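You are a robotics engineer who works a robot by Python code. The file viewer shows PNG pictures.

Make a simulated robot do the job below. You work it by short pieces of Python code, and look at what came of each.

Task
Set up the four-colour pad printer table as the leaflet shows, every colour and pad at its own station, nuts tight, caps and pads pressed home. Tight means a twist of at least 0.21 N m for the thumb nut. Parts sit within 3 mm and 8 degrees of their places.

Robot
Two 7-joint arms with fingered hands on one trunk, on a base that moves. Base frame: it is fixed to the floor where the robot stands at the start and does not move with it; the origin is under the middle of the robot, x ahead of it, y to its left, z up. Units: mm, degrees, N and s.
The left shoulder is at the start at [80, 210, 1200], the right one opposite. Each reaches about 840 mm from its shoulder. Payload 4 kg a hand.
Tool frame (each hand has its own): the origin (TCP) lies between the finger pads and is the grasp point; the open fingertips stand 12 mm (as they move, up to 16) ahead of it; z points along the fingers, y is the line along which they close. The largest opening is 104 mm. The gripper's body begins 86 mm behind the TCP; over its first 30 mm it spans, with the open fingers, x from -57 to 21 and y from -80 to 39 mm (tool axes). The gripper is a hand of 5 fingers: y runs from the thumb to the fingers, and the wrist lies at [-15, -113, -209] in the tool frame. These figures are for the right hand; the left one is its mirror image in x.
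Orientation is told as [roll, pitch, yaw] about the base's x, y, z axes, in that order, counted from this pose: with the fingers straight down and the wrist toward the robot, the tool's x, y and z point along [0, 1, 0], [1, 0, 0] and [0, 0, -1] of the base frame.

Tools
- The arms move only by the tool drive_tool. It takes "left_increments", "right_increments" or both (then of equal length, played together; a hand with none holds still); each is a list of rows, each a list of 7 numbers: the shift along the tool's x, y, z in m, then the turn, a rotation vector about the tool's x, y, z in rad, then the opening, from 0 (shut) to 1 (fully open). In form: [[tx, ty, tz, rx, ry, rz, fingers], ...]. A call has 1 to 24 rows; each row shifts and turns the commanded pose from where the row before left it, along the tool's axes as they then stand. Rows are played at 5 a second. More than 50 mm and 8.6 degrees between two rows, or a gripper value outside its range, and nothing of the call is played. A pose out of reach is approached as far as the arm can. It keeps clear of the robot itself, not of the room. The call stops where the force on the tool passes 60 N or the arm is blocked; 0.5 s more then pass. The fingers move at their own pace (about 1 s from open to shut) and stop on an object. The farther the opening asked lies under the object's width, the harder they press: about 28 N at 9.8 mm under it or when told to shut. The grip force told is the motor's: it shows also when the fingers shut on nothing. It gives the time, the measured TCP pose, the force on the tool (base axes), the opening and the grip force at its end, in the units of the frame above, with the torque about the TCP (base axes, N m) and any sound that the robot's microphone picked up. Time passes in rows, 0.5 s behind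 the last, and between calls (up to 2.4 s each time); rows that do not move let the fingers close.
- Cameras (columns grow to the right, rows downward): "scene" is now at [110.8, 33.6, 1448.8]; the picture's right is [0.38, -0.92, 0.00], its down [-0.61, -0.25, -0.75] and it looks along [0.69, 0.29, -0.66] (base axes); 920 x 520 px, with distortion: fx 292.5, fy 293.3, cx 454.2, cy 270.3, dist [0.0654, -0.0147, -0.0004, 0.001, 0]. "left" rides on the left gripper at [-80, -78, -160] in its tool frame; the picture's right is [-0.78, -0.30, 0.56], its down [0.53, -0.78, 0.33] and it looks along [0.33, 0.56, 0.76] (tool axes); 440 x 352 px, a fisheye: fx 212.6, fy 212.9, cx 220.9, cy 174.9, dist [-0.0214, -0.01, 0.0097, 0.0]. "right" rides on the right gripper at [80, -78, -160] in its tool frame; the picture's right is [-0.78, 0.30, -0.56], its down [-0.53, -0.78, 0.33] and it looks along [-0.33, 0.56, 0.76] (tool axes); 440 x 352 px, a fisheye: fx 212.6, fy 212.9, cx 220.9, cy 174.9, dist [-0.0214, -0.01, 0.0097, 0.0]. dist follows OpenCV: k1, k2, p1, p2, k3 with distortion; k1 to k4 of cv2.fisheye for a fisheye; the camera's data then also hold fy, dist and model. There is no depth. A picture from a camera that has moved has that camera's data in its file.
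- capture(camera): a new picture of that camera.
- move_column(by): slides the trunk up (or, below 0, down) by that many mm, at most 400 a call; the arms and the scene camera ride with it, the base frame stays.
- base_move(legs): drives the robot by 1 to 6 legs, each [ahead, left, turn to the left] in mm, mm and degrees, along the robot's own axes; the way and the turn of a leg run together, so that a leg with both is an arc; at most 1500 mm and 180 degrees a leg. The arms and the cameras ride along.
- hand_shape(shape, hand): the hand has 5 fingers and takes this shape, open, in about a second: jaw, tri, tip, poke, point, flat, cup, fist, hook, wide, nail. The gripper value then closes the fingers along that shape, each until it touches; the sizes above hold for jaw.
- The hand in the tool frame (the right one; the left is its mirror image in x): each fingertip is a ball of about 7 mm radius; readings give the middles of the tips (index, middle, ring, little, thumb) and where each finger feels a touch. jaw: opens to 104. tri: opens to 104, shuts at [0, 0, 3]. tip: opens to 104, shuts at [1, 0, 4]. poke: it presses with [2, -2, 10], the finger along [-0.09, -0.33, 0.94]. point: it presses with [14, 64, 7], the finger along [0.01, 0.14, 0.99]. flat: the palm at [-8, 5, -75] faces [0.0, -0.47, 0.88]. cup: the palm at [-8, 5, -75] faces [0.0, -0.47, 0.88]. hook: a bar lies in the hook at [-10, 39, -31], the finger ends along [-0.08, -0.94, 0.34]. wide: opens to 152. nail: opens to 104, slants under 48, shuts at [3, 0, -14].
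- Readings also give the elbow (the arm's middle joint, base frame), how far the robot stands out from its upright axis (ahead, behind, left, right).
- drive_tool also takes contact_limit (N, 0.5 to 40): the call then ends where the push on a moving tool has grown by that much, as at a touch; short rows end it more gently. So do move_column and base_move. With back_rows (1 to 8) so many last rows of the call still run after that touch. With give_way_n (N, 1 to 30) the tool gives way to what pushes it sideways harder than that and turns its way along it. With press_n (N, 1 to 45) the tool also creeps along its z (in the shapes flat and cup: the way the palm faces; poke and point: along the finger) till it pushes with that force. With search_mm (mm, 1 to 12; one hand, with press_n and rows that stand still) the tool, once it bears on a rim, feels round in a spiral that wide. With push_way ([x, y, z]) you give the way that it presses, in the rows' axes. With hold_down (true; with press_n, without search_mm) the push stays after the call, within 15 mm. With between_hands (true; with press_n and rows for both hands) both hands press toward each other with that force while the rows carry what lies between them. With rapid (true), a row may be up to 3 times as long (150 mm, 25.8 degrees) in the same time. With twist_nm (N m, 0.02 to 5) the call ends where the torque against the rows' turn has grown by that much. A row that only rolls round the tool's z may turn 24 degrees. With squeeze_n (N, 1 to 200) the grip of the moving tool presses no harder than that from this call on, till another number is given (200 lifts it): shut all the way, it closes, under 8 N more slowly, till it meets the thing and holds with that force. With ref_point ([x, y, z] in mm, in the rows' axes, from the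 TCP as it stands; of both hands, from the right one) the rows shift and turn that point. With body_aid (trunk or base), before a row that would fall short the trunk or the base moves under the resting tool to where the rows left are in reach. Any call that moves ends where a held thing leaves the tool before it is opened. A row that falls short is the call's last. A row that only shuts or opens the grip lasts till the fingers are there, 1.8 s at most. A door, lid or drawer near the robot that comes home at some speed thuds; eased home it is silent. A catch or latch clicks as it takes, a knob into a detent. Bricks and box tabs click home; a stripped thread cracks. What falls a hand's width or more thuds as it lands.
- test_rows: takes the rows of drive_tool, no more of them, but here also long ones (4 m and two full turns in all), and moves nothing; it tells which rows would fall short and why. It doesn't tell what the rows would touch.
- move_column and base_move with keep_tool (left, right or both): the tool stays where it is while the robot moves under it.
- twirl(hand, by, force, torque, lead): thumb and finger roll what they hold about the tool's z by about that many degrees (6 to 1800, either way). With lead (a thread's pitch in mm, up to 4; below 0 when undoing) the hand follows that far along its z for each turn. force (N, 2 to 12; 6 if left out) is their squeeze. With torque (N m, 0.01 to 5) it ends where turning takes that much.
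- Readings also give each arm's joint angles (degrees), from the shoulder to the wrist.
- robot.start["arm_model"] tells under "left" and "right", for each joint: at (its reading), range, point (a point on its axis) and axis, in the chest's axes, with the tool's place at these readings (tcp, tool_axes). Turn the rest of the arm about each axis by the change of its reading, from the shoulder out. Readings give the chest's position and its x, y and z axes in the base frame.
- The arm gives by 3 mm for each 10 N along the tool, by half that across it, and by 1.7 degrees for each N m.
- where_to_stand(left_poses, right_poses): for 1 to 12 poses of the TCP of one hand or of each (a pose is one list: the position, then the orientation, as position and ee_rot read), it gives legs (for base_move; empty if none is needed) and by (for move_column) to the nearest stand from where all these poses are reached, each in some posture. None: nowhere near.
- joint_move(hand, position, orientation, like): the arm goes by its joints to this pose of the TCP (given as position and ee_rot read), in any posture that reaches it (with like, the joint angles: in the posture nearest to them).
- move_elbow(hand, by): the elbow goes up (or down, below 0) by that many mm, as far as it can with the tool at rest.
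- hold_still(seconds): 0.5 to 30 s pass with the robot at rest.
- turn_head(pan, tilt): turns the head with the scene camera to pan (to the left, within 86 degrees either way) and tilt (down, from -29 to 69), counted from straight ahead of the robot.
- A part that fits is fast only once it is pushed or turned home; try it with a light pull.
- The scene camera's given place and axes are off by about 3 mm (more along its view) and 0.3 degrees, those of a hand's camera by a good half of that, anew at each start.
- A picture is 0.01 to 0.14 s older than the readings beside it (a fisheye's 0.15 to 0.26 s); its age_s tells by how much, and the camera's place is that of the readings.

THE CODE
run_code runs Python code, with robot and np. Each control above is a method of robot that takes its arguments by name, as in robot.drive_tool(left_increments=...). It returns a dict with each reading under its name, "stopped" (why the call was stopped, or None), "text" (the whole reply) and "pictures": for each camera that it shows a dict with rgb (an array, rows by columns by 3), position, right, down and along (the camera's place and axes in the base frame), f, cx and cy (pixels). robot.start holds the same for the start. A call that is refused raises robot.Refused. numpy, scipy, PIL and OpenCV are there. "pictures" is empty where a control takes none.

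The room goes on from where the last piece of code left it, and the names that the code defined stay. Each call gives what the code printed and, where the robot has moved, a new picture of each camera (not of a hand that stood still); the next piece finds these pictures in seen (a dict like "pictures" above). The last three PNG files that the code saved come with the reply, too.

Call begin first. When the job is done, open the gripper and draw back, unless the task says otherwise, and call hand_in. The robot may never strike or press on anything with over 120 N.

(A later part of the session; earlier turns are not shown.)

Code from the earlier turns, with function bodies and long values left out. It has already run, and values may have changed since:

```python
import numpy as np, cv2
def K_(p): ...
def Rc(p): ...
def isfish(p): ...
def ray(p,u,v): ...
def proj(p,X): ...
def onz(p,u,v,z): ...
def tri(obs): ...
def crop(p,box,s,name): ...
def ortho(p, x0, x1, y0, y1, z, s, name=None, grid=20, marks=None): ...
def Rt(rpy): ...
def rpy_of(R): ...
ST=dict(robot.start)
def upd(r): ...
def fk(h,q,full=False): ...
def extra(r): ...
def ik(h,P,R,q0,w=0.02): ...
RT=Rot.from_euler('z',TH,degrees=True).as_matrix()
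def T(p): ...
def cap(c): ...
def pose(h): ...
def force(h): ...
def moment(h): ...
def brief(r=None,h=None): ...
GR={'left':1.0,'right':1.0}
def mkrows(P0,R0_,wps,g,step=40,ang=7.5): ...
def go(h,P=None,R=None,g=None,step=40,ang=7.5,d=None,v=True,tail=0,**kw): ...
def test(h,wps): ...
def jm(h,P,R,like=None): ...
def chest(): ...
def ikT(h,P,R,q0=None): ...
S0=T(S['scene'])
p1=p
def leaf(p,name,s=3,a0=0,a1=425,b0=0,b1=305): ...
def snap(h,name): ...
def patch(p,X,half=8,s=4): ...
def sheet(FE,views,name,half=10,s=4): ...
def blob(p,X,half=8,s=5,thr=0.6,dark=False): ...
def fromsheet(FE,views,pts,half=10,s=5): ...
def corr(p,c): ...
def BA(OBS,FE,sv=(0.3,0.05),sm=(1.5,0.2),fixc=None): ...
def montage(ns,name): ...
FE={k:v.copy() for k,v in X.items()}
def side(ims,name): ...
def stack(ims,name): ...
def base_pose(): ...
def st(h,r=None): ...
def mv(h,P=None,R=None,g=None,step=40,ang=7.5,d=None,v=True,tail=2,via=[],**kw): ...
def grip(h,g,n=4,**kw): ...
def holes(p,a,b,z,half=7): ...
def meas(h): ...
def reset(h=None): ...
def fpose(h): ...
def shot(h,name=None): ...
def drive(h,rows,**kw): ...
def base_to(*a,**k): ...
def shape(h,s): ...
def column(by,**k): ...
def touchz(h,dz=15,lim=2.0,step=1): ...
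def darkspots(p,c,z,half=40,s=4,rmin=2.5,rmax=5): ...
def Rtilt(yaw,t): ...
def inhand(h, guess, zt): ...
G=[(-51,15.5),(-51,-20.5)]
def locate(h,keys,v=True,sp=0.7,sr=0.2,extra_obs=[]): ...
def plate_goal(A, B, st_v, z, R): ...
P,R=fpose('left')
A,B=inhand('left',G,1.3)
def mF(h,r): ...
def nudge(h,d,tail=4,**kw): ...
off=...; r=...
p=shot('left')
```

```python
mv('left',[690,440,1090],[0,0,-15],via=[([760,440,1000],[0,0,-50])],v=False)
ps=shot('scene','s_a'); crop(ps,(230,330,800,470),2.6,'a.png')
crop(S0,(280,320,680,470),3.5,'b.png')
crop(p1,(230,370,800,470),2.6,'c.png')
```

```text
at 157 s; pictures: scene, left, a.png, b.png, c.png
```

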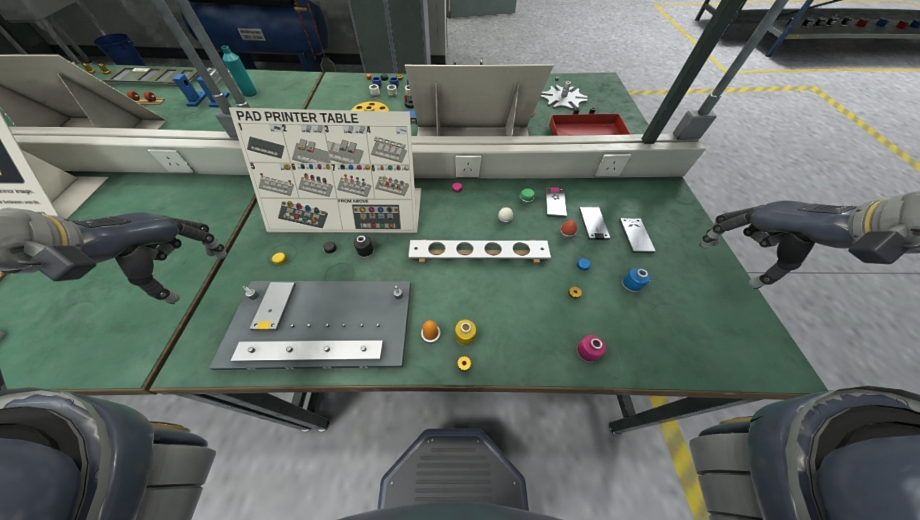

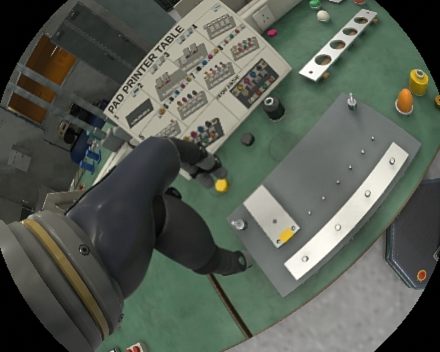

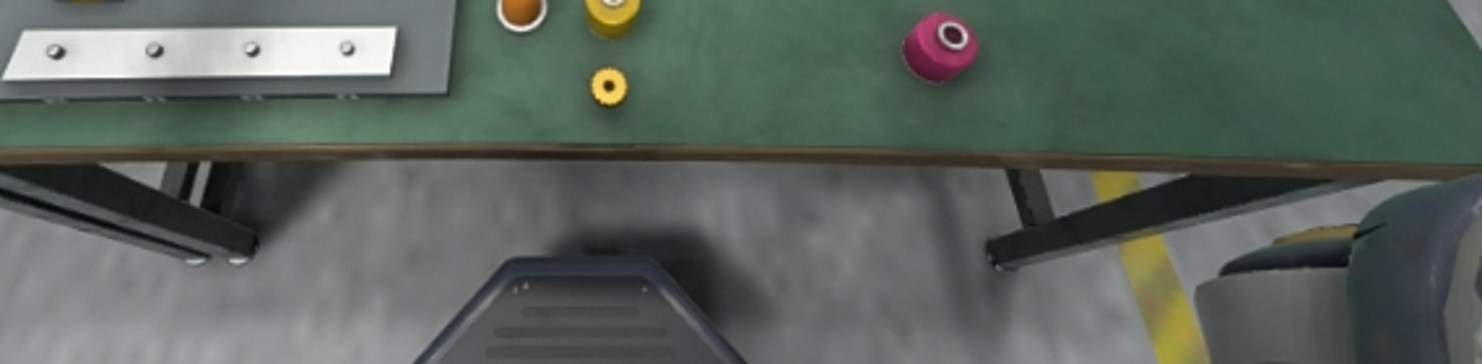

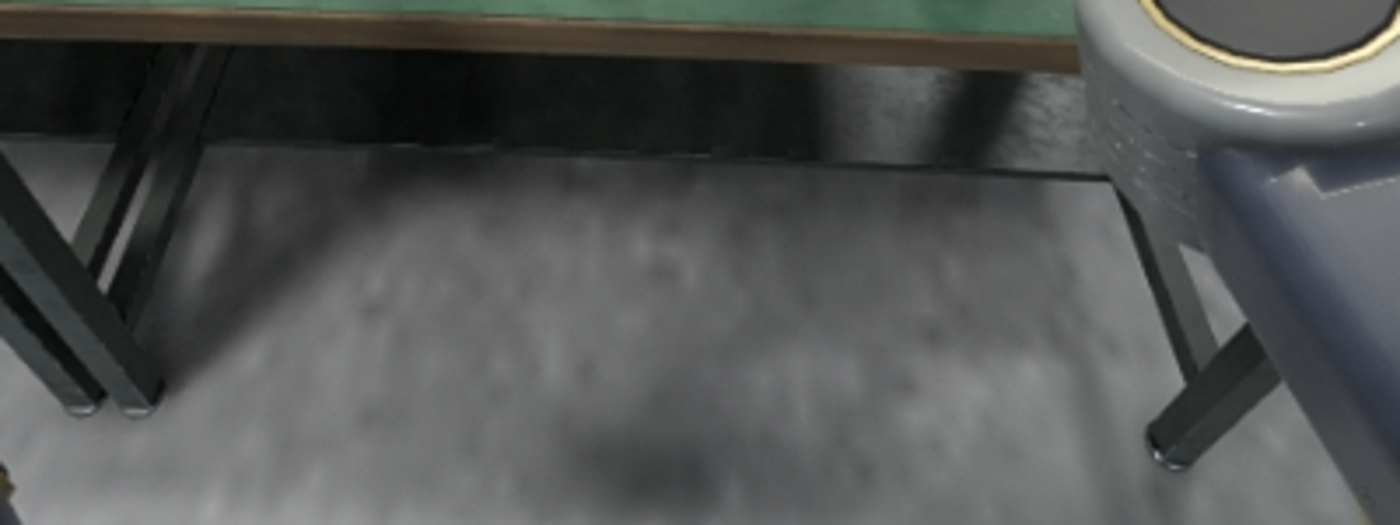

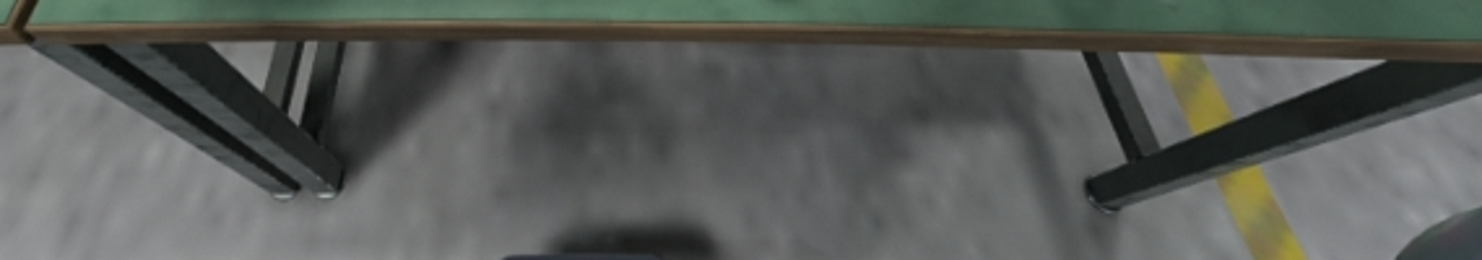

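```python
for uv,vv in [((597,371),-650),((338,360),590)]:
    o,d=ray(S0,*uv); print(o+d*(vv-o[1])/d[1])
print(onz(ps,455,429,200),onz(ps,455,429,260))
print(onz(ps,613,431,0),onz(ps,322,430,0))
```

```text
[ 883.61 -650.    156.46]
[880.63 590.   167.51]
[576.17  28.29 200.  ] [568.98  28.37 260.  ]
[ 605.33 -666.47    0.  ] [598.93 616.87   0.  ]
at 157 s; pictures: none, as the robot has not moved
```

```python
base_to(490,-130,contact_limit=20) if False else base_to(490,-130)
st('left');st('right')
print(ikT('right',[1125,-283,862],[0,0,85]),ikT('right',[1035,-480,862],[0,0,90]),ikT('right',[1035,-378,862],[0,0,90]))
mv('right',[1020,-380,1000],[0,0,45],g=0.3,tail=3)
p=shot('right','f1'); crop(p,(0,0,440,352),3,'a.png')
ortho(p,930,1240,-540,-100,860,3.2,'b.png',grid=20)
```

```text
base [ 486.1 -128.8 1263. ] [ 483.1 -126.9    0.4] None
left P [ 857.9  282.7 1091. ] rot [  0.1  -0.  -14.9] F [ 0.5 -0.1 -0.3] M [-0.   -0.01  0.02] w 72.7 g 0.2 q [ 92  56 -50 111  75 -98 -15]
right P [ 891.6 -589.4 1081.5] rot [-0.1 -0.2 20.1] F [-0.1  0.7 -0.6] M [ 0.01 -0.01 -0.03] w 71.7 g 0.0 q [ 99  78 -72  95  96 -75 -28]
(array([   8.,   71.,  -66.,    3.,  103.,  -75., -101.]), np.float64(0.8), array([ 841., -393., 1156.])) (array([  40.,   67.,  -73.,   23.,  101.,  -88., -112.]), np.float64(0.1), array([ 765., -527., 1140.])) (array([ 40.,  63., -77.,  43., 100., -79., -95.]), np.float64(0.0), array([ 755., -524., 1121.]))
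right P [1019.5 -379.7  998.6] rot [-0.3  0.  44.7] F [-0.   0.4 -0.2] M [-0.01  0.    0.02] w 31.4 g 0.1 q [ 63  71 -82  87  86 -63 -26]
at 162 s; pictures: scene, right, left, a.png, b.png
```

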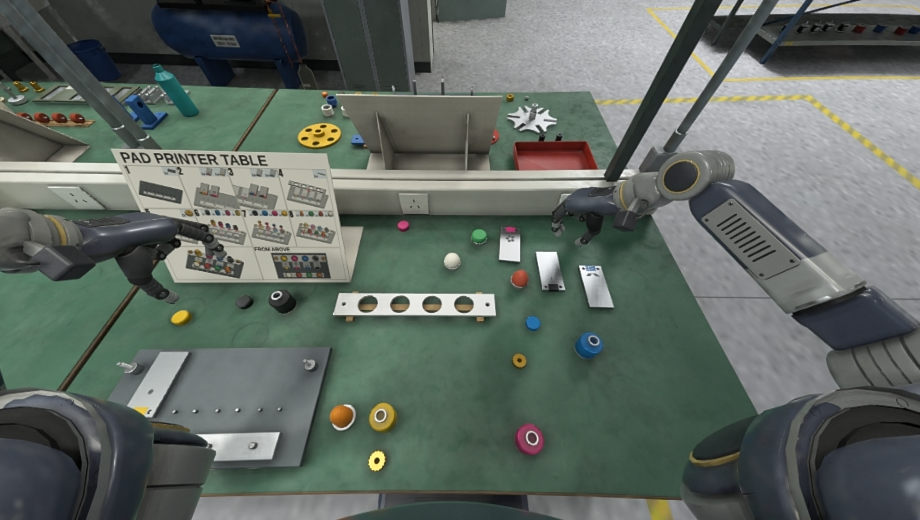

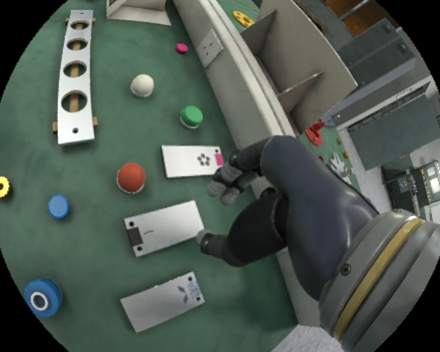

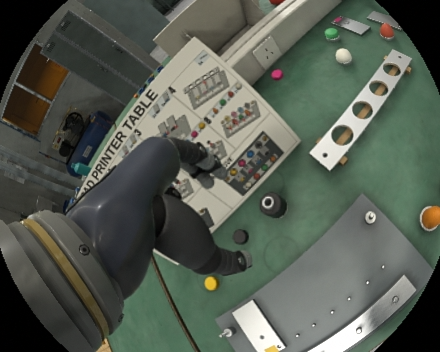

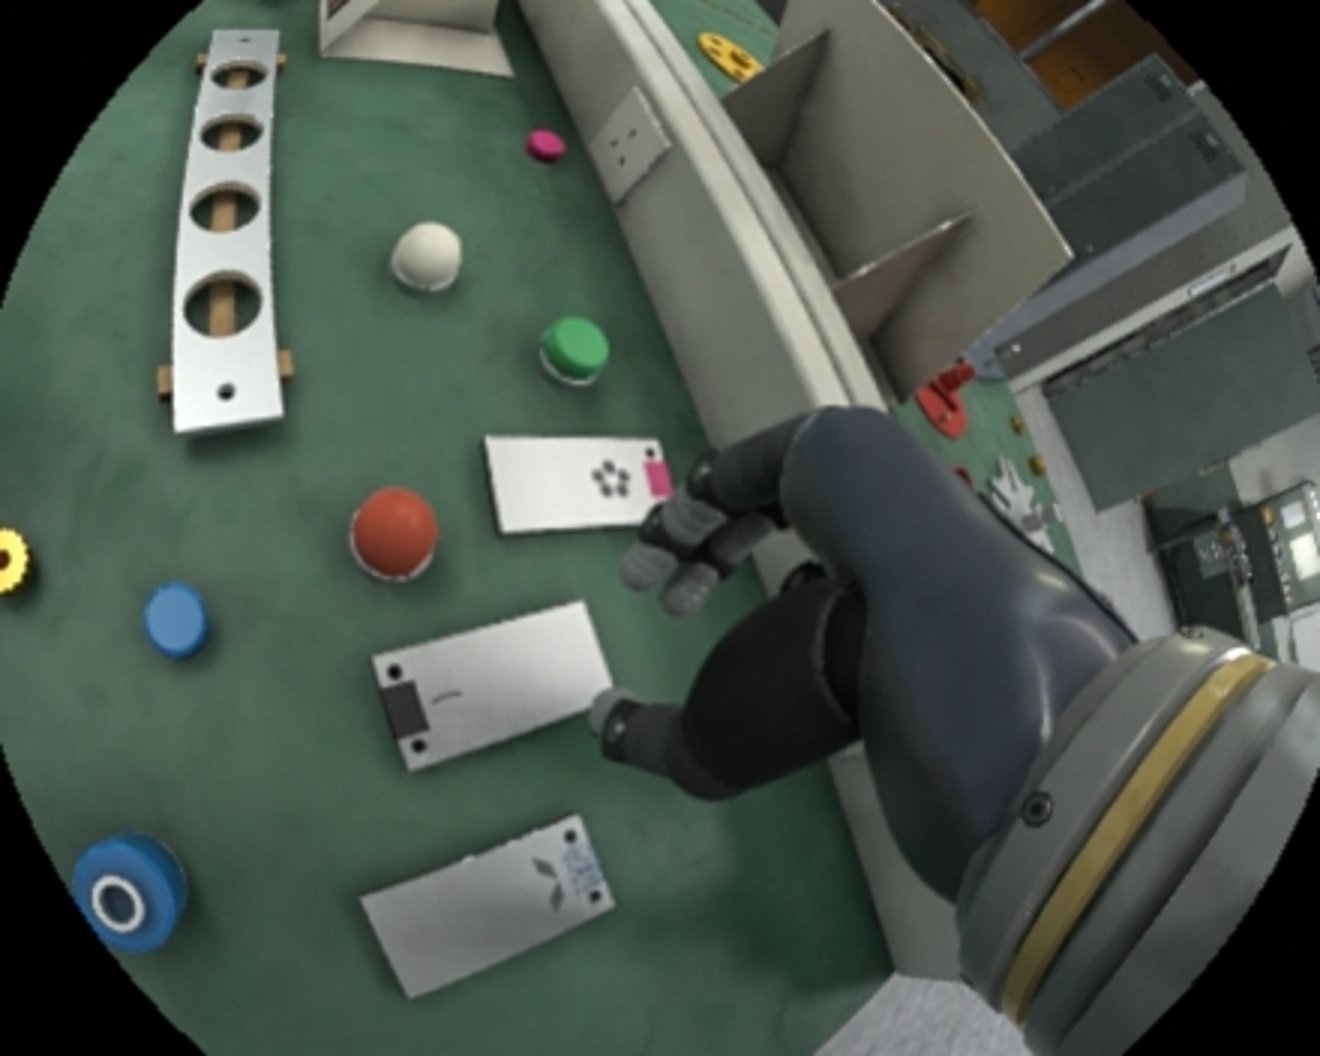

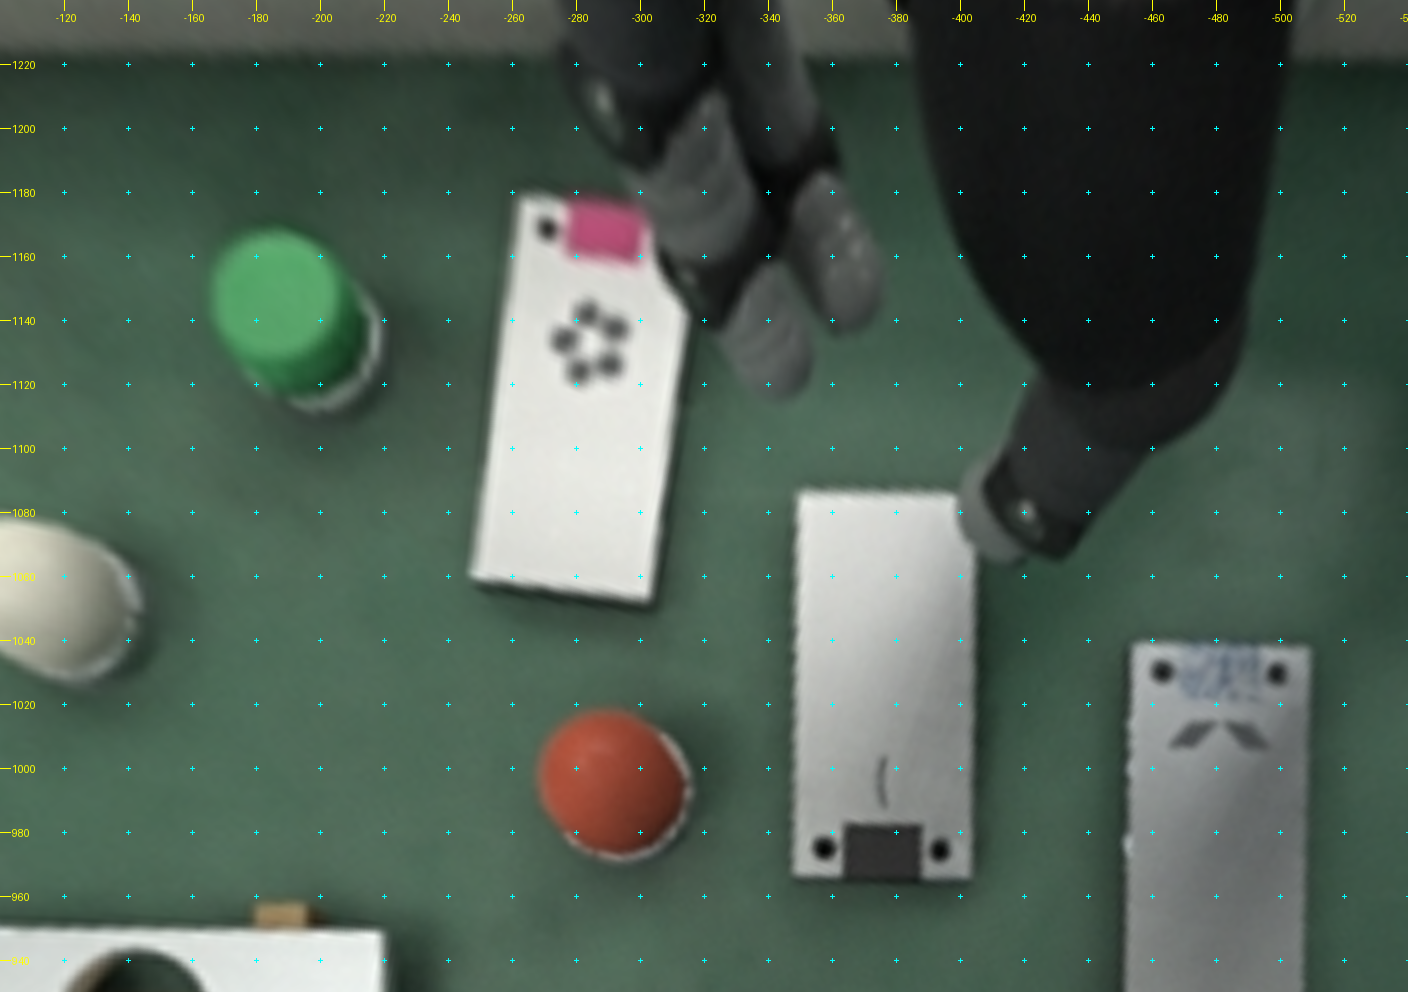

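```python
column(-70)
Rg=Rtilt(82.6,-1)
print(ikT('right',[1116,-283,861],Rg),ikT('right',[810,-130,861],[0,0,0]))
mv('right',[1116,-283,930],Rg,g=0.64,via=[([1090,-300,960],[0,0,70])],tail=3)
p=shot('right'); ortho(p,1030,1210,-370,-190,860,5,'a.png',grid=10,marks=[(1116,-283)])
P0,R0_=fpose('right')
rows=mkrows(P0,R0_,[([1116,-283,861],Rg),([1116,-283,925],Rg),([1040,-205,925],Rtilt(45,-1)),([830,-130,900],Rtilt(0,-1)),([810,-130,861],Rtilt(0,-1))],0.64,400,60)
print(robot.test_rows(right_increments=rows)['text'][:600])
```

```text
[ 487.68 -127.75 1192.6 ] None
(array([ 22.,  72., -71.,  31., 102., -76., -82.]), np.float64(0.0), array([ 822., -460., 1092.])) (array([  22.,   31.,  -95.,  120.,   -5., -108.,   75.]), np.float64(0.0), array([ 706., -415.,  937.]))
right P [1114.8 -282.2  931.3] rot [ 0.3 -1.  82.9] F [ 0.1 -0.4  0. ] M [ 0.01 -0.   -0.04] w 66.1 g 0.0 q [ 25  78 -72  38 105 -80 -75]
every row is in reach
right fingertips at the last pose, as now bent (base frame): [[841.0, 179.0, 855.0], [848.0, 163.0, 855.0], [807.0, 130.0, 914.0], [810.0, 120.0, 920.0], [767.0, 142.0, 854.0]]
at 165 s; pictures: scene, right, left, a.png
```

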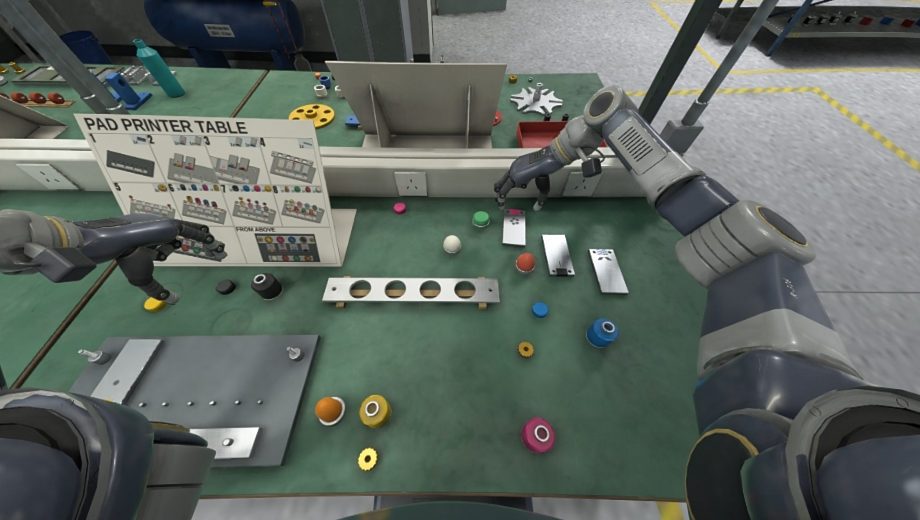

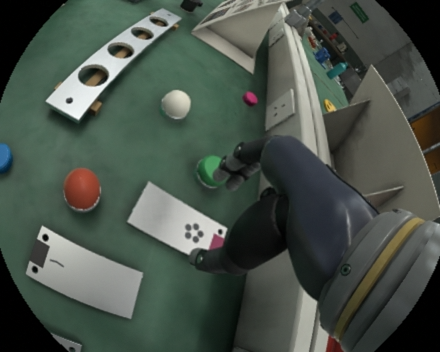

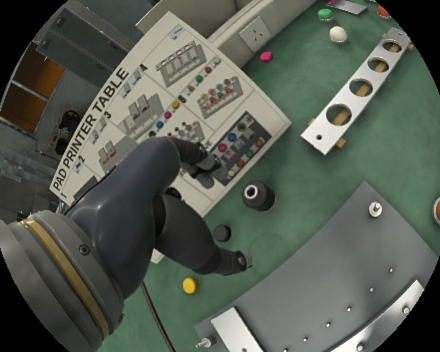

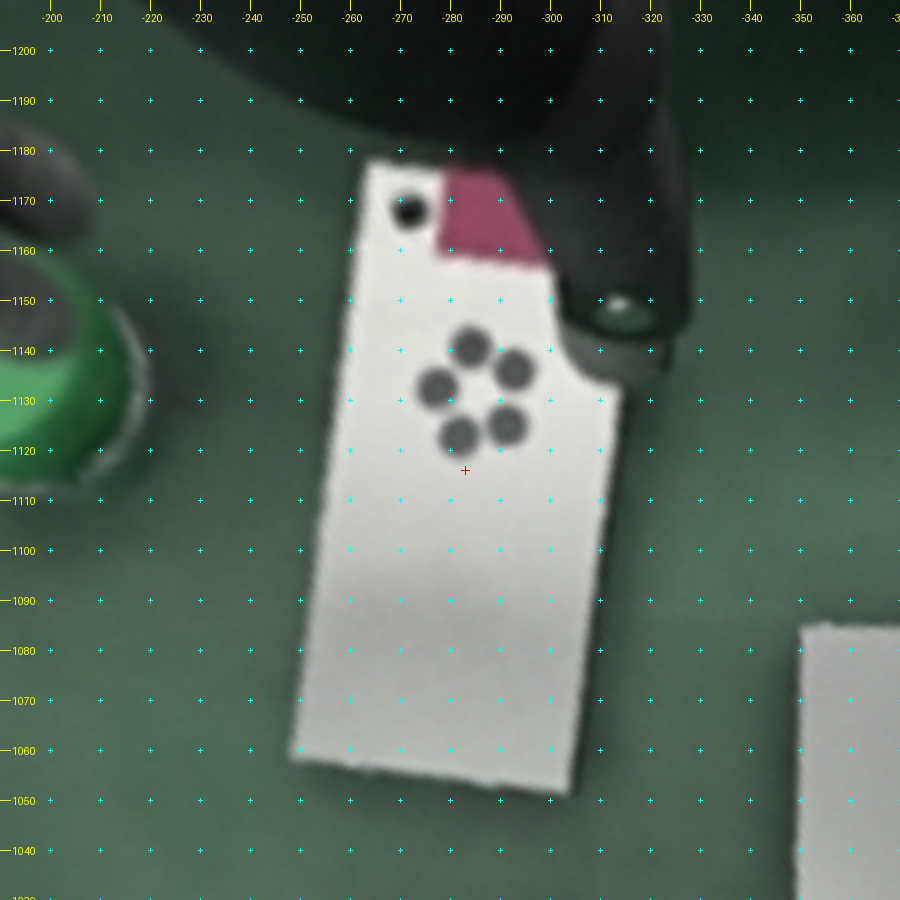

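```python
def plate_down(h,c,Rg):
    r=mv(h,[c[0],c[1],880],Rg,g=0.64,step=15,v=False,contact_limit=4)
    if r['stopped']: return False
    r=mv(h,[c[0],c[1],864.5],Rg,step=4,contact_limit=3)
    return not r['stopped']
def plate_grip(h,sq=14,press=10):
    r=drive(h,[[0,0,0,0,0,0,0.575]]*5); 
    r=drive(h,[[0,0,0,0,0,0,0.575]]*8,press_n=press); st(h,r)
    r=grip(h,0.3,n=3,squeeze_n=sq,press_n=press)
    r=mv(h,d=[0,0,10],step=2,tail=3); print(r[h+'_fingertips'],RT.T@np.array(r[h+'_elbow']))
    return r
if plate_down('right',(1114.7,-283.7),Rtilt(82.5,-1)):
    plate_grip('right')
```

```text
right P [1114.6 -283.7  863.8] rot [ 0.  -1.  82.5] F [ 0.5 -0.2 -0.4] M [-0.02 -0.    0.  ] w 66.1 g 0.0 q [ 24  71 -71  34 102 -76 -81]
right P [1115.2 -284.6  861.8] rot [-0.3 -0.3 82.4] F [-0.7 -0.5  9. ] M [-0.49  0.11 -0.05] w 61.3 g 0.0 q [ 23  71 -71  33 101 -75 -81]
  | right_touch: [-, -, -, -, [4.1, -43.5, 11.5]]
right P [1115.6 -284.3  861.3] rot [-0.2 -0.2 82.3] F [-0.8 -1.   9.6] M [-0.1   0.08 -0.06] w 48.9 g 13.9 q [ 23  71 -71  33 101 -75 -81]
  | right_touch: [[10.1, 26.0, 7.1], [-9.3, 23.9, 5.0], -, -, [0.8, -35.1, 6.2]]
  tips [[7.9, 28.4, 3.7], [-8.3, 29.1, 3.5], [-24.9, -6.7, -60.2], [-35.9, -7.0, -65.8], [0.5, -37.4, 2.7]]
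right P [1114.4 -285.1  864.9] rot [ 0.  -0.7 82.3] F [-0.1 -0.  -5.3] M [-0.    0.02  0.02] w 47.7 g 14.4 q [ 24  71 -71  35 101 -76 -80]
  | right_touch: [[7.6, 24.2, 5.0], [-9.7, 24.4, 3.5], -, -, [-0.2, -31.2, 4.1]]
[[7.9, 28.4, 3.7], [-8.3, 29.1, 3.5], [-25.1, -5.1, -64.8], [-36.4, -6.2, -69.7], [0.0, -36.5, 3.3]] [ 819.26 -470.11 1093.6 ]
at 176 s; pictures: scene, right
```

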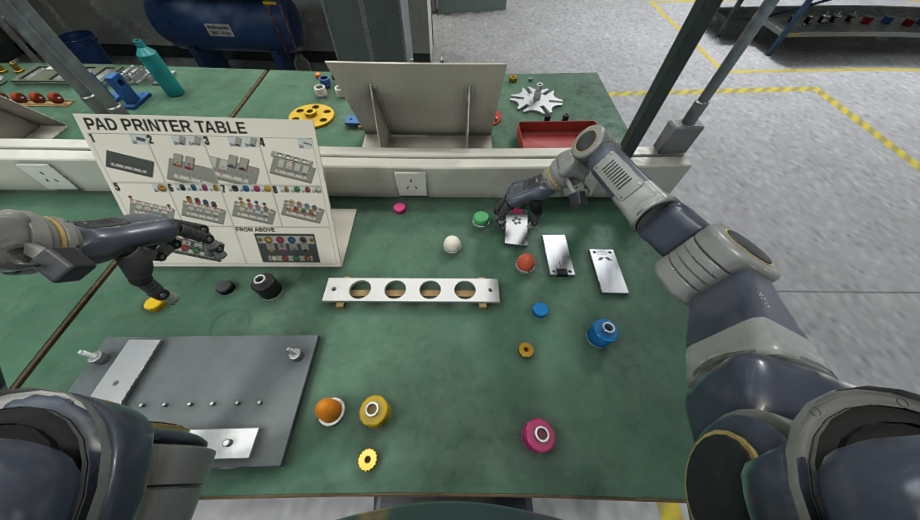

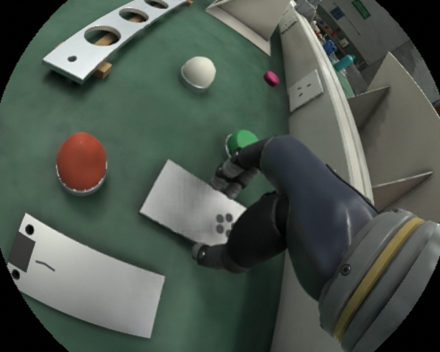

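```python
def elbow(h): return (RT.T@np.array(ST[h+'_elbow'])).round(0)
t=-0.7
r=mv('right',[830,-135,900],Rtilt(0,t),step=22,ang=5,via=[([1112,-285,885],Rtilt(82.3,t)),([1100,-280,915],Rtilt(80,t)),([1040,-205,918],Rtilt(70,t)),([930,-150,905],Rtilt(30,t))],tail=0); print(elbow('right'))
if not r['stopped']:
    r=mv('right',[815,-135,867],Rtilt(0,t),step=10,tail=1); print(elbow('right'))
    r=mv('right',d=[0,0,-8],step=1.5,contact_limit=4,tail=0)
```

```text
right P [ 830.  -136.   904.1] rot [ 0.1 -1.  -0. ] F [-0.3  0.1 -4.7] M [-0.   -0.04  0.  ] w 47.7 g 14.2 q [  17   50  -93  124   14 -112   87]
  | right_touch: [[8.3, 25.1, 4.2], [-10.0, 24.8, 3.7], -, -, [-0.9, -30.6, 2.7]]
[ 784. -425. 1007.]
right P [ 815.1 -134.3  866.2] rot [-0.1 -0.5  0. ] F [ 0.6 -0.4 -5.4] M [ 0.01 -0.05  0.02] w 47.7 g 14.1 q [  20   47 -102  121    8 -107   91]
  | right_touch: [[8.2, 25.0, 4.4], [-8.7, 25.2, 3.6], -, -, [0.1, -31.4, 2.8]]
[ 769. -429.  993.]
right P [ 814.9 -134.1  864. ] rot [-0.1 -0.5  0. ] F [ 0.1  0.1 -4.6] M [-0.02 -0.07  0.03] w 48.1 g 14.6 q [  20   47 -103  121    8 -107   91]
  | right_touch: [[8.1, 24.2, 4.0], [-9.0, 24.9, 3.7], -, -, [-0.4, -30.7, 2.9]]
  | stopped in row 4 (right hand): the force on the tool changed by as much as was asked; the commanded pose now lies on the row's line, as far along as the tool got
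at 184 s; pictures: scene, right
```

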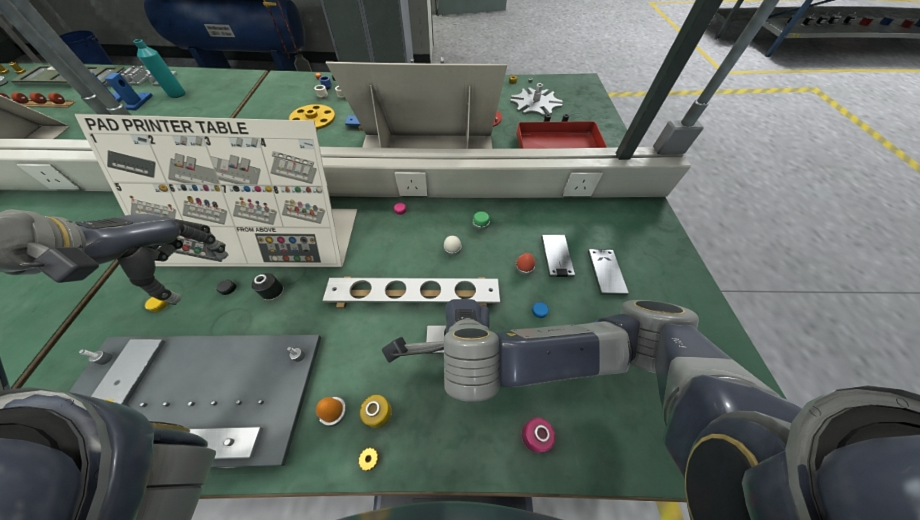

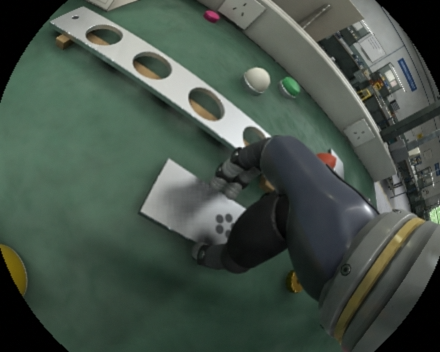

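```python
def setdown(h,w0,maxd=6,frac=0.25,step=1):
    # lower until the table bears the weight
    for i in range(int(maxd/step)):
        r=nudge(h,[0,0,-step],tail=3); F=mF(h,r)
        if F[2]>-w0*frac or r['stopped']: break
    print('setdown',i,fpose(h)[0].round(1),F.round(1),r['stopped'])
setdown('right',5.3)
grip('right',0.66,n=3)
mv('right',d=[0,0,70],step=20,v=False)
mv('right',[979,-480.3,935],Rtilt(89,-0.4),g=0.64,via=[([900,-250,980],[0,0,30]),([979,-450,970],[0,0,80])],tail=3); print(elbow('right'))
p=shot('right'); ortho(p,890,1110,-550,-330,860,4.5,'a.png',grid=10,marks=[(979,-480.3),(1026,-376.5)])
```

```text
setdown 1 [ 814.8 -133.9  862.6] [0.1 0.6 0. ] None
right P [ 814.7 -133.9  862.8] rot [-0.  -0.4 -0. ] F [-0.   0.2 -0.8] M [-0.01 -0.04 -0.03] w 70.3 g 0.1 q [  20   46 -103  121    8 -107   91]
  tips [[8.5, 42.0, 4.2], [-9.3, 40.9, 3.4], [-24.6, -7.6, -56.0], [-35.6, -7.9, -61.7], [0.3, -42.6, 2.6]]
right P [ 978.3 -480.9  934.5] rot [-0.1 -0.8 89.1] F [ 0.   0.  -0.3] M [-0.02 -0.02  0.01] w 67.5 g 0.1 q [ 61  76 -78  60 109 -94 -90]
[ 691. -601. 1120.]
at 193 s; pictures: scene, right, a.png
```

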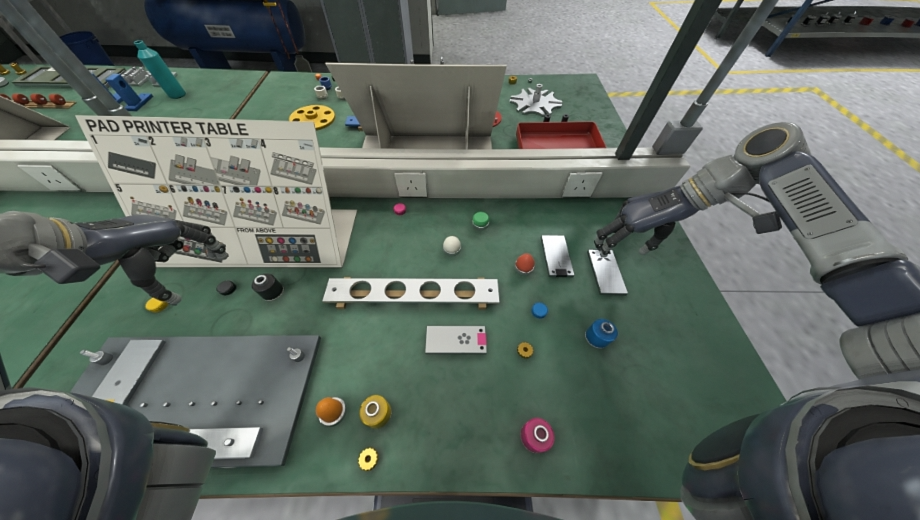

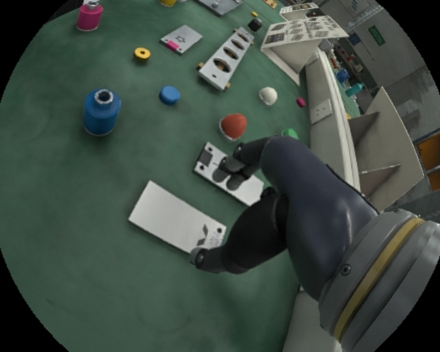

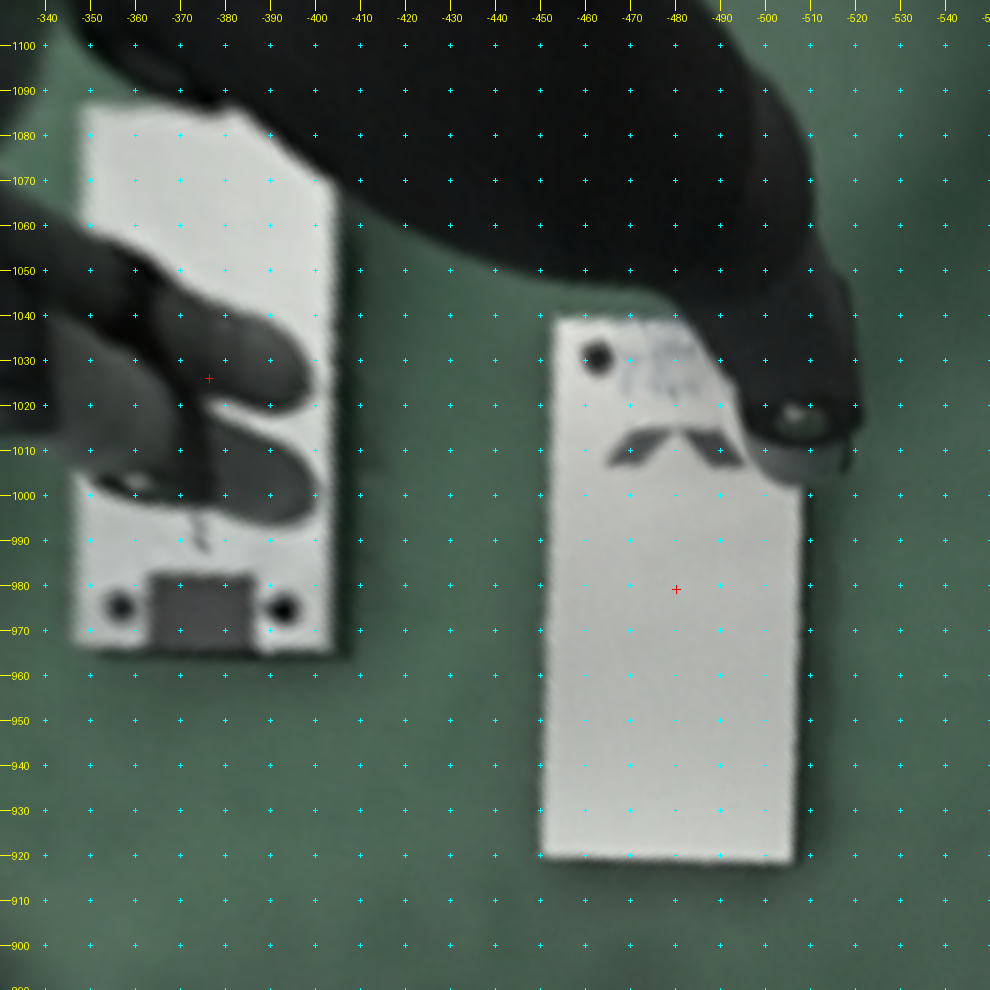

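```python
column(60)
if plate_down('right',(978.9,-479.7),Rtilt(88.6,-0.5)):
    plate_grip('right',14,5)
```

```text
[ 487.52 -127.91 1256.7 ] None
right P [ 979.1 -480.1  865.1] rot [ 0.  -0.4 88.6] F [ 0.2  0.  -0.1] M [ 0.01 -0.01 -0.01] w 67.5 g 0.0 q [  58   65  -84   50  104  -84 -101]
right P [ 979.6 -480.4  862.3] rot [-0.  -0.1 88.7] F [-0.3 -0.3  3.7] M [-0.11  0.02 -0.01] w 60.5 g 0.1 q [  58   65  -84   49  104  -84 -102]
  | right_touch: [[12.5, 38.6, 11.9], -, -, -, [4.1, -43.4, 12.1]]
right P [ 980.1 -480.2  862.2] rot [-0.  -0.1 88.7] F [-0.3  0.8  5.2] M [-0.15  0.03 -0.03] w 49.7 g 13.9 q [  58   65  -84   49  104  -84 -102]
  | right_touch: [[9.0, 27.4, 3.7], [-9.0, 28.2, 4.3], -, -, [1.7, -32.0, 5.1]]
  tips [[8.7, 31.8, 3.5], [-8.1, 31.8, 2.2], [-25.6, -6.7, -60.0], [-35.5, -7.4, -65.8], [0.9, -34.3, 2.9]]
right P [ 979.8 -480.4  871.3] rot [ 0.  -0.2 88.7] F [ 0.1  0.3 -5.2] M [ 0.01 -0.04 -0.03] w 49.2 g 14.0 q [  58   65  -83   51  104  -85 -101]
  | right_touch: [[8.7, 27.5, 4.3], [-9.4, 26.7, 4.2], -, -, [-0.3, -28.8, 2.6]]
[[8.7, 31.8, 3.5], [-9.0, 31.7, 3.9], [-25.1, -5.2, -66.0], [-36.6, -5.0, -71.1], [0.9, -34.3, 2.9]] [ 692.3 -578.  1126.7]
at 207 s; pictures: scene, right, left
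```

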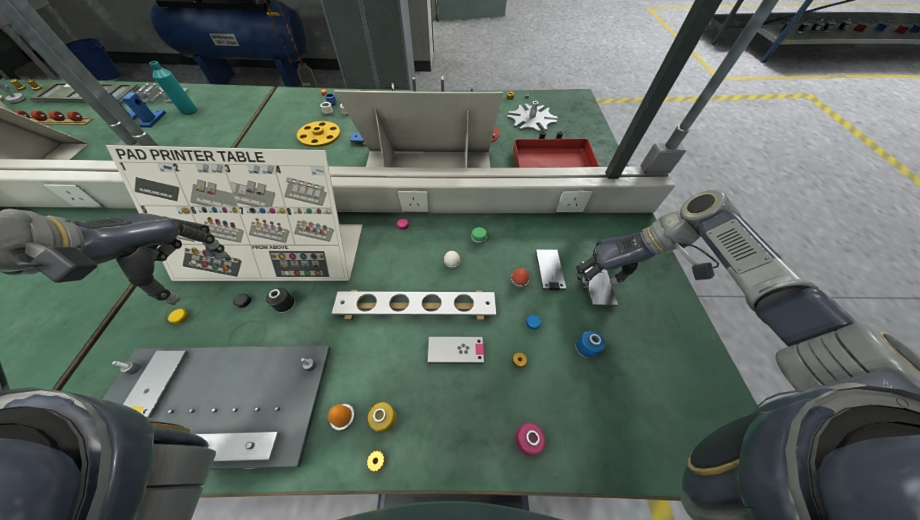

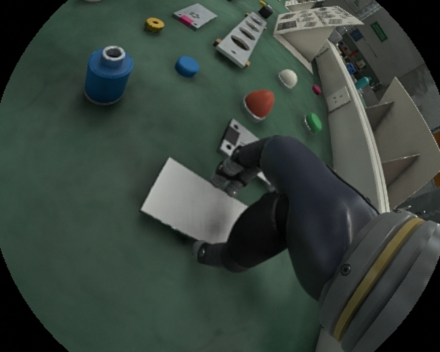

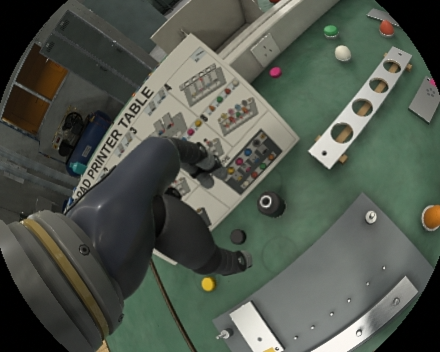

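```python
def check(h,wps):
    P0,R0_=fpose(h); f=lambda R: Rt(R) if np.ndim(R)==1 else R
    rows=mkrows(P0,R0_,[(a,f(b)) for a,b in wps],GR[h],400,60)
    tx=robot.test_rows(**{h+'_increments':rows})['text']; ok=tx.startswith('every row is in reach')
    if not ok: print(tx[:800])
    return ok
t=-0.2
via=[([975,-478,900],Rtilt(86,t)),([940,-440,926],Rtilt(55,t)),([905,-330,926],Rtilt(15,t)),([850,-200,905],Rtilt(0,t)),([815,-20,895],Rtilt(0,t))]
if check('right',via+[([812,20,861],Rtilt(0,t))]):
    r=mv('right',[812,20,880],Rtilt(0,t),step=22,ang=5,via=via,tail=0); print(elbow('right'))
    if not r['stopped']:
        r=mv('right',[812,20,866],Rtilt(0,t),step=6,tail=1); setdown('right',5.3,8)
        grip('right',0.66,n=3)
        mv('right',d=[0,0,70],step=20,v=False)
        mv('right',[1026,-376,935],Rtilt(89.3,-0.5),g=0.64,via=[([900,-200,980],[0,0,30]),([1000,-350,970],[0,0,80])],tail=3); print(elbow('right'))
        p=shot('right'); A,B=holes(p,(975,-357),(974.5,-393.3),860)
```

```text
right P [812.7  21.4 879.3] rot [ 0.1 -0.2  0.1] F [-0.7 -0.4 -5.9] M [ 0.01 -0.    0.03] w 48.4 g 14.0 q [ -26   34  -63   89   -8 -102   83]
  | right_touch: [[8.8, 27.0, 3.8], [-9.5, 26.7, 3.5], -, -, [-0.2, -28.9, 3.3]]
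[ 718. -281. 1000.]
right P [811.9  20.1 866.3] rot [ 0.1 -0.2  0. ] F [ 0.   0.3 -5.4] M [ 0.04  0.02 -0.02] w 48.6 g 13.9 q [ -25   32  -64   88   -9 -100   84]
  | right_touch: [[7.4, 26.7, 3.6], [-8.2, 27.9, 4.7], -, -, [-0.3, -29.1, 2.8]]
setdown 4 [812.1  20.  861.9] [-0.2 -0.3 -0.2] None
right P [812.1  20.  862.2] rot [ 0.2 -0.2  0.1] F [ 0.  -0.1 -0.7] M [-0.05  0.03  0.01] w 70.6 g 0.1 q [ -25   32  -64   87   -9 -100   84]
  tips [[9.0, 40.9, 3.9], [-7.7, 41.0, 4.2], [-25.0, -6.7, -56.1], [-36.7, -9.0, -62.0], [-0.4, -42.2, 3.3]]
right P [1023.7 -375.6  935.8] rot [-0.1 -0.5 89.3] F [-0.   0.1 -0.2] M [ 0.02 -0.01  0.01] w 68.7 g 0.0 q [ 41  57 -50  58  78 -97 -84]
[ 742. -505. 1078.]
holes [ 974.  -355.8  860. ] [ 973.8 -392.1  860. ] sep 36.4 mid [ 973.9 -373.9  860. ] ang 89.5
at 230 s; pictures: scene, right
```

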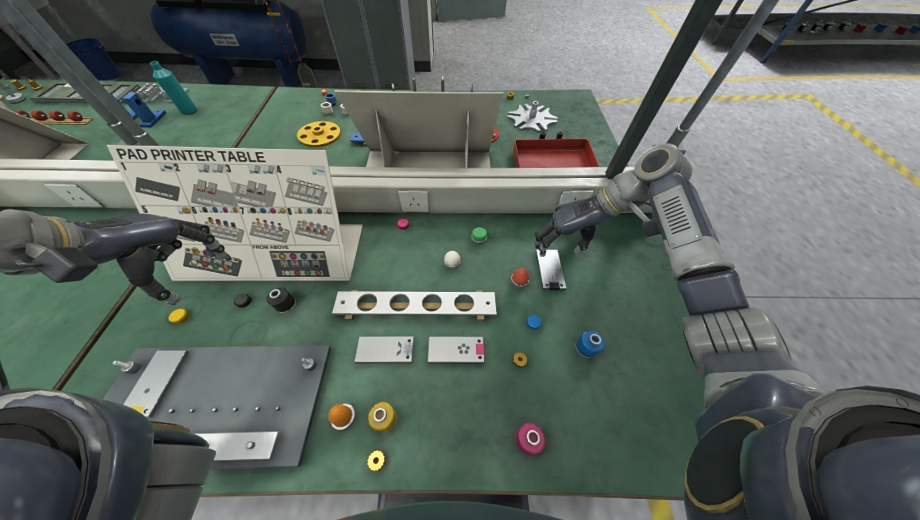

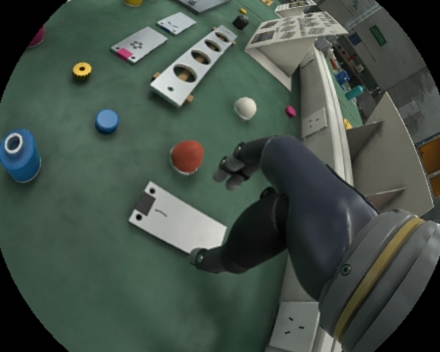

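```python
if plate_down('right',(1025.2,-375.0),Rtilt(89.4,-0.5)):
    plate_grip('right',14,5)
t=-0.2
via=[([1020,-375,900],Rtilt(89,t)),([990,-372,926],Rtilt(85,t)),([880,-280,926],Rtilt(60,t)),([760,-160,895],Rtilt(50,t))]
print(check('right',via+[([690,-115,861],Rtilt(50,t))]))
print(ikT('right',[690,-115,861],[0,0,50]),ikT('right',[690,-115,861],[0,0,90]))
via2=[([1020,-375,900],Rtilt(89,t)),([990,-372,926],Rtilt(89,t)),([880,-280,926],Rtilt(89,t)),([760,-160,895],Rtilt(89,t))]
print(check('right',via2+[([690,-115,861],Rtilt(89,t))]))
```

```text
right P [1025.4 -375.4  864.6] rot [-0.  -0.5 89.4] F [ 0.4 -0.1 -0.3] M [0.   0.01 0.03] w 68.7 g 0.0 q [ 39  52 -50  50  75 -90 -92]
right P [1025.7 -376.7  862.8] rot [-0.2 -0.2 89.2] F [-0.3  0.5  3.9] M [-0.25 -0.01 -0.02] w 62.5 g 0.2 q [ 39  52 -51  50  75 -90 -92]
  | right_touch: [-, -, -, -, [3.8, -41.5, 11.4]]
right P [1026.  -377.   862.5] rot [-0.2 -0.3 89.2] F [0.1 0.  4.8] M [-0.19  0.01 -0.03] w 49.3 g 13.8 q [ 39  52 -50  50  75 -90 -92]
  | right_touch: [[8.2, 27.0, 3.4], [-8.5, 26.5, 3.8], -, -, [0.8, -31.6, 5.1]]
  tips [[9.2, 31.0, 4.4], [-9.8, 30.9, 3.8], [-24.9, -7.1, -62.7], [-36.0, -7.7, -68.4], [0.2, -35.2, 2.7]]
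right P [1024.1 -375.5  870.4] rot [-0.1 -0.3 89.2] F [-0.  -0.  -5.4] M [ 0.   -0.02  0.03] w 49.0 g 14.4 q [ 39  52 -50  52  75 -91 -90]
  | right_touch: [[8.6, 26.3, 3.6], [-8.6, 27.1, 4.7], -, -, [-0.2, -30.0, 2.7]]
[[9.2, 31.0, 4.4], [-9.8, 30.9, 3.8], [-25.7, -4.2, -64.9], [-36.7, -4.3, -70.0], [0.2, -35.2, 2.7]] [ 735.57 -489.93 1061.8 ]
True
(array([ 24., -54., -42., 127.,  -5., -56., -51.]), np.float64(0.0), array([ 331., -249., 1092.])) (array([ 15., -25., -39., 122.,  19., -89., -69.]), np.float64(0.0), array([ 428., -313.,  990.]))
True
at 242 s; pictures: scene, right
```

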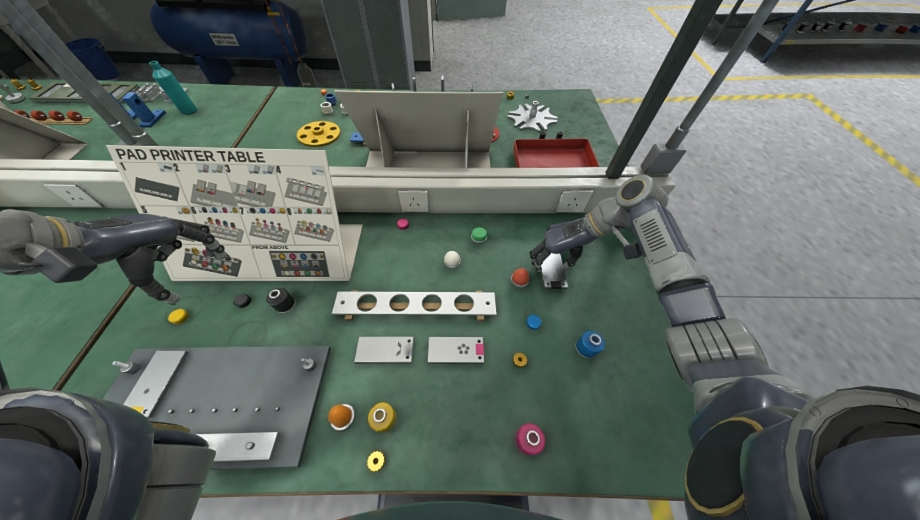

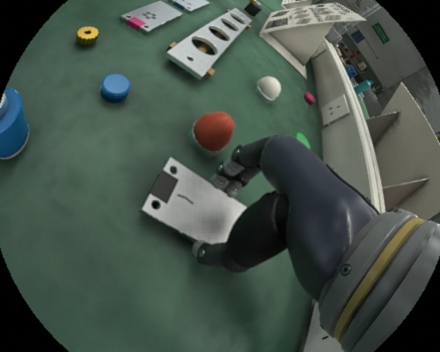

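```python
r=mv('right',[860,-260,920],Rtilt(89,t),step=22,ang=5,via=via2[:2]+[([900,-320,926],Rtilt(89,t))],tail=0); print(elbow('right'))
column(60,keep_tool='right')
r=mv('right',[760,-160,895],Rtilt(89,t),step=22,tail=0); print(elbow('right'))
if not r['stopped'] and elbow('right')[2]>990:
    r=mv('right',[685,-125,880],Rtilt(89,t),step=18,tail=0); print(elbow('right'))
    r=mv('right',[685,-125,866],Rtilt(89,t),step=6,tail=1); setdown('right',5.3,8)
    grip('right',0.66,n=3)
    mv('right',d=[0,0,70],step=20,v=False)
    mv('right',[850,-400,1080],[0,0,30],g=0.5,via=[([780,-220,1000],[0,0,70])]); print(elbow('right'))
```

```text
right P [ 860.5 -261.4  919.1] rot [-0.  -0.2 89.1] F [ 0.3 -0.5 -6.1] M [ 0.    0.03 -0.02] w 49.0 g 13.9 q [  57   26  -62  105   62 -102  -63]
  | right_touch: [[8.0, 25.7, 4.8], [-9.3, 27.1, 4.7], -, -, [-0.1, -30.0, 2.6]]
[ 620. -449.  982.]
[ 487.59 -126.55 1315.6 ] None
right P [ 759.  -160.2  895.1] rot [-0.1 -0.2 88.8] F [-0.3  0.1 -5.4] M [-0.02 -0.   -0.01] w 49.1 g 14.3 q [  60  -27  -55  113   16 -100  -93]
  | right_touch: [[8.7, 25.9, 4.4], [-9.4, 26.9, 4.1], -, -, [-0.4, -28.7, 3.1]]
[ 478. -222. 1049.]
right P [ 685.  -125.   880.5] rot [-0.1 -0.2 89.1] F [ 0.1 -0.8 -6.3] M [ 0.01  0.01 -0.01] w 49.1 g 14.1 q [ 27 -35 -38 118  17 -85 -85]
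  | right_touch: [[9.0, 27.0, 3.9], [-8.9, 28.2, 3.7], -, -, [0.0, -29.6, 3.4]]
[ 396. -265. 1077.]
right P [ 685.1 -125.2  866.7] rot [-0.  -0.2 89.1] F [ 0.7  0.5 -5.7] M [ 0.01 -0.05  0.  ] w 49.1 g 13.8 q [ 27 -34 -36 115  18 -83 -87]
  | right_touch: [[9.0, 27.3, 3.9], [-8.9, 26.7, 3.7], -, -, [0.2, -28.6, 2.6]]
setdown 5 [ 685.  -124.8  861.4] [ 0.7 -0.2  0. ] None
right P [ 684.9 -124.8  861.7] rot [-0.1 -0.2 89.2] F [ 0.2  0.2 -0.4] M [-0.01  0.    0.02] w 68.2 g 0.1 q [ 27 -34 -36 114  18 -82 -87]
  tips [[8.5, 40.9, 4.7], [-8.2, 41.3, 4.0], [-25.2, -6.2, -56.4], [-36.3, -7.3, -61.1], [-0.8, -42.0, 2.1]]
right P [ 849.6 -402.1 1078.3] rot [ 0.3  0.  29.8] F [-0.1 -0.2  0.2] M [-0.03 -0.01  0.02] w 51.6 g 0.0 q [  60   22  -28  126   48 -115  -28]
[ 610. -426. 1034.]
at 264 s; pictures: scene, right, left
```

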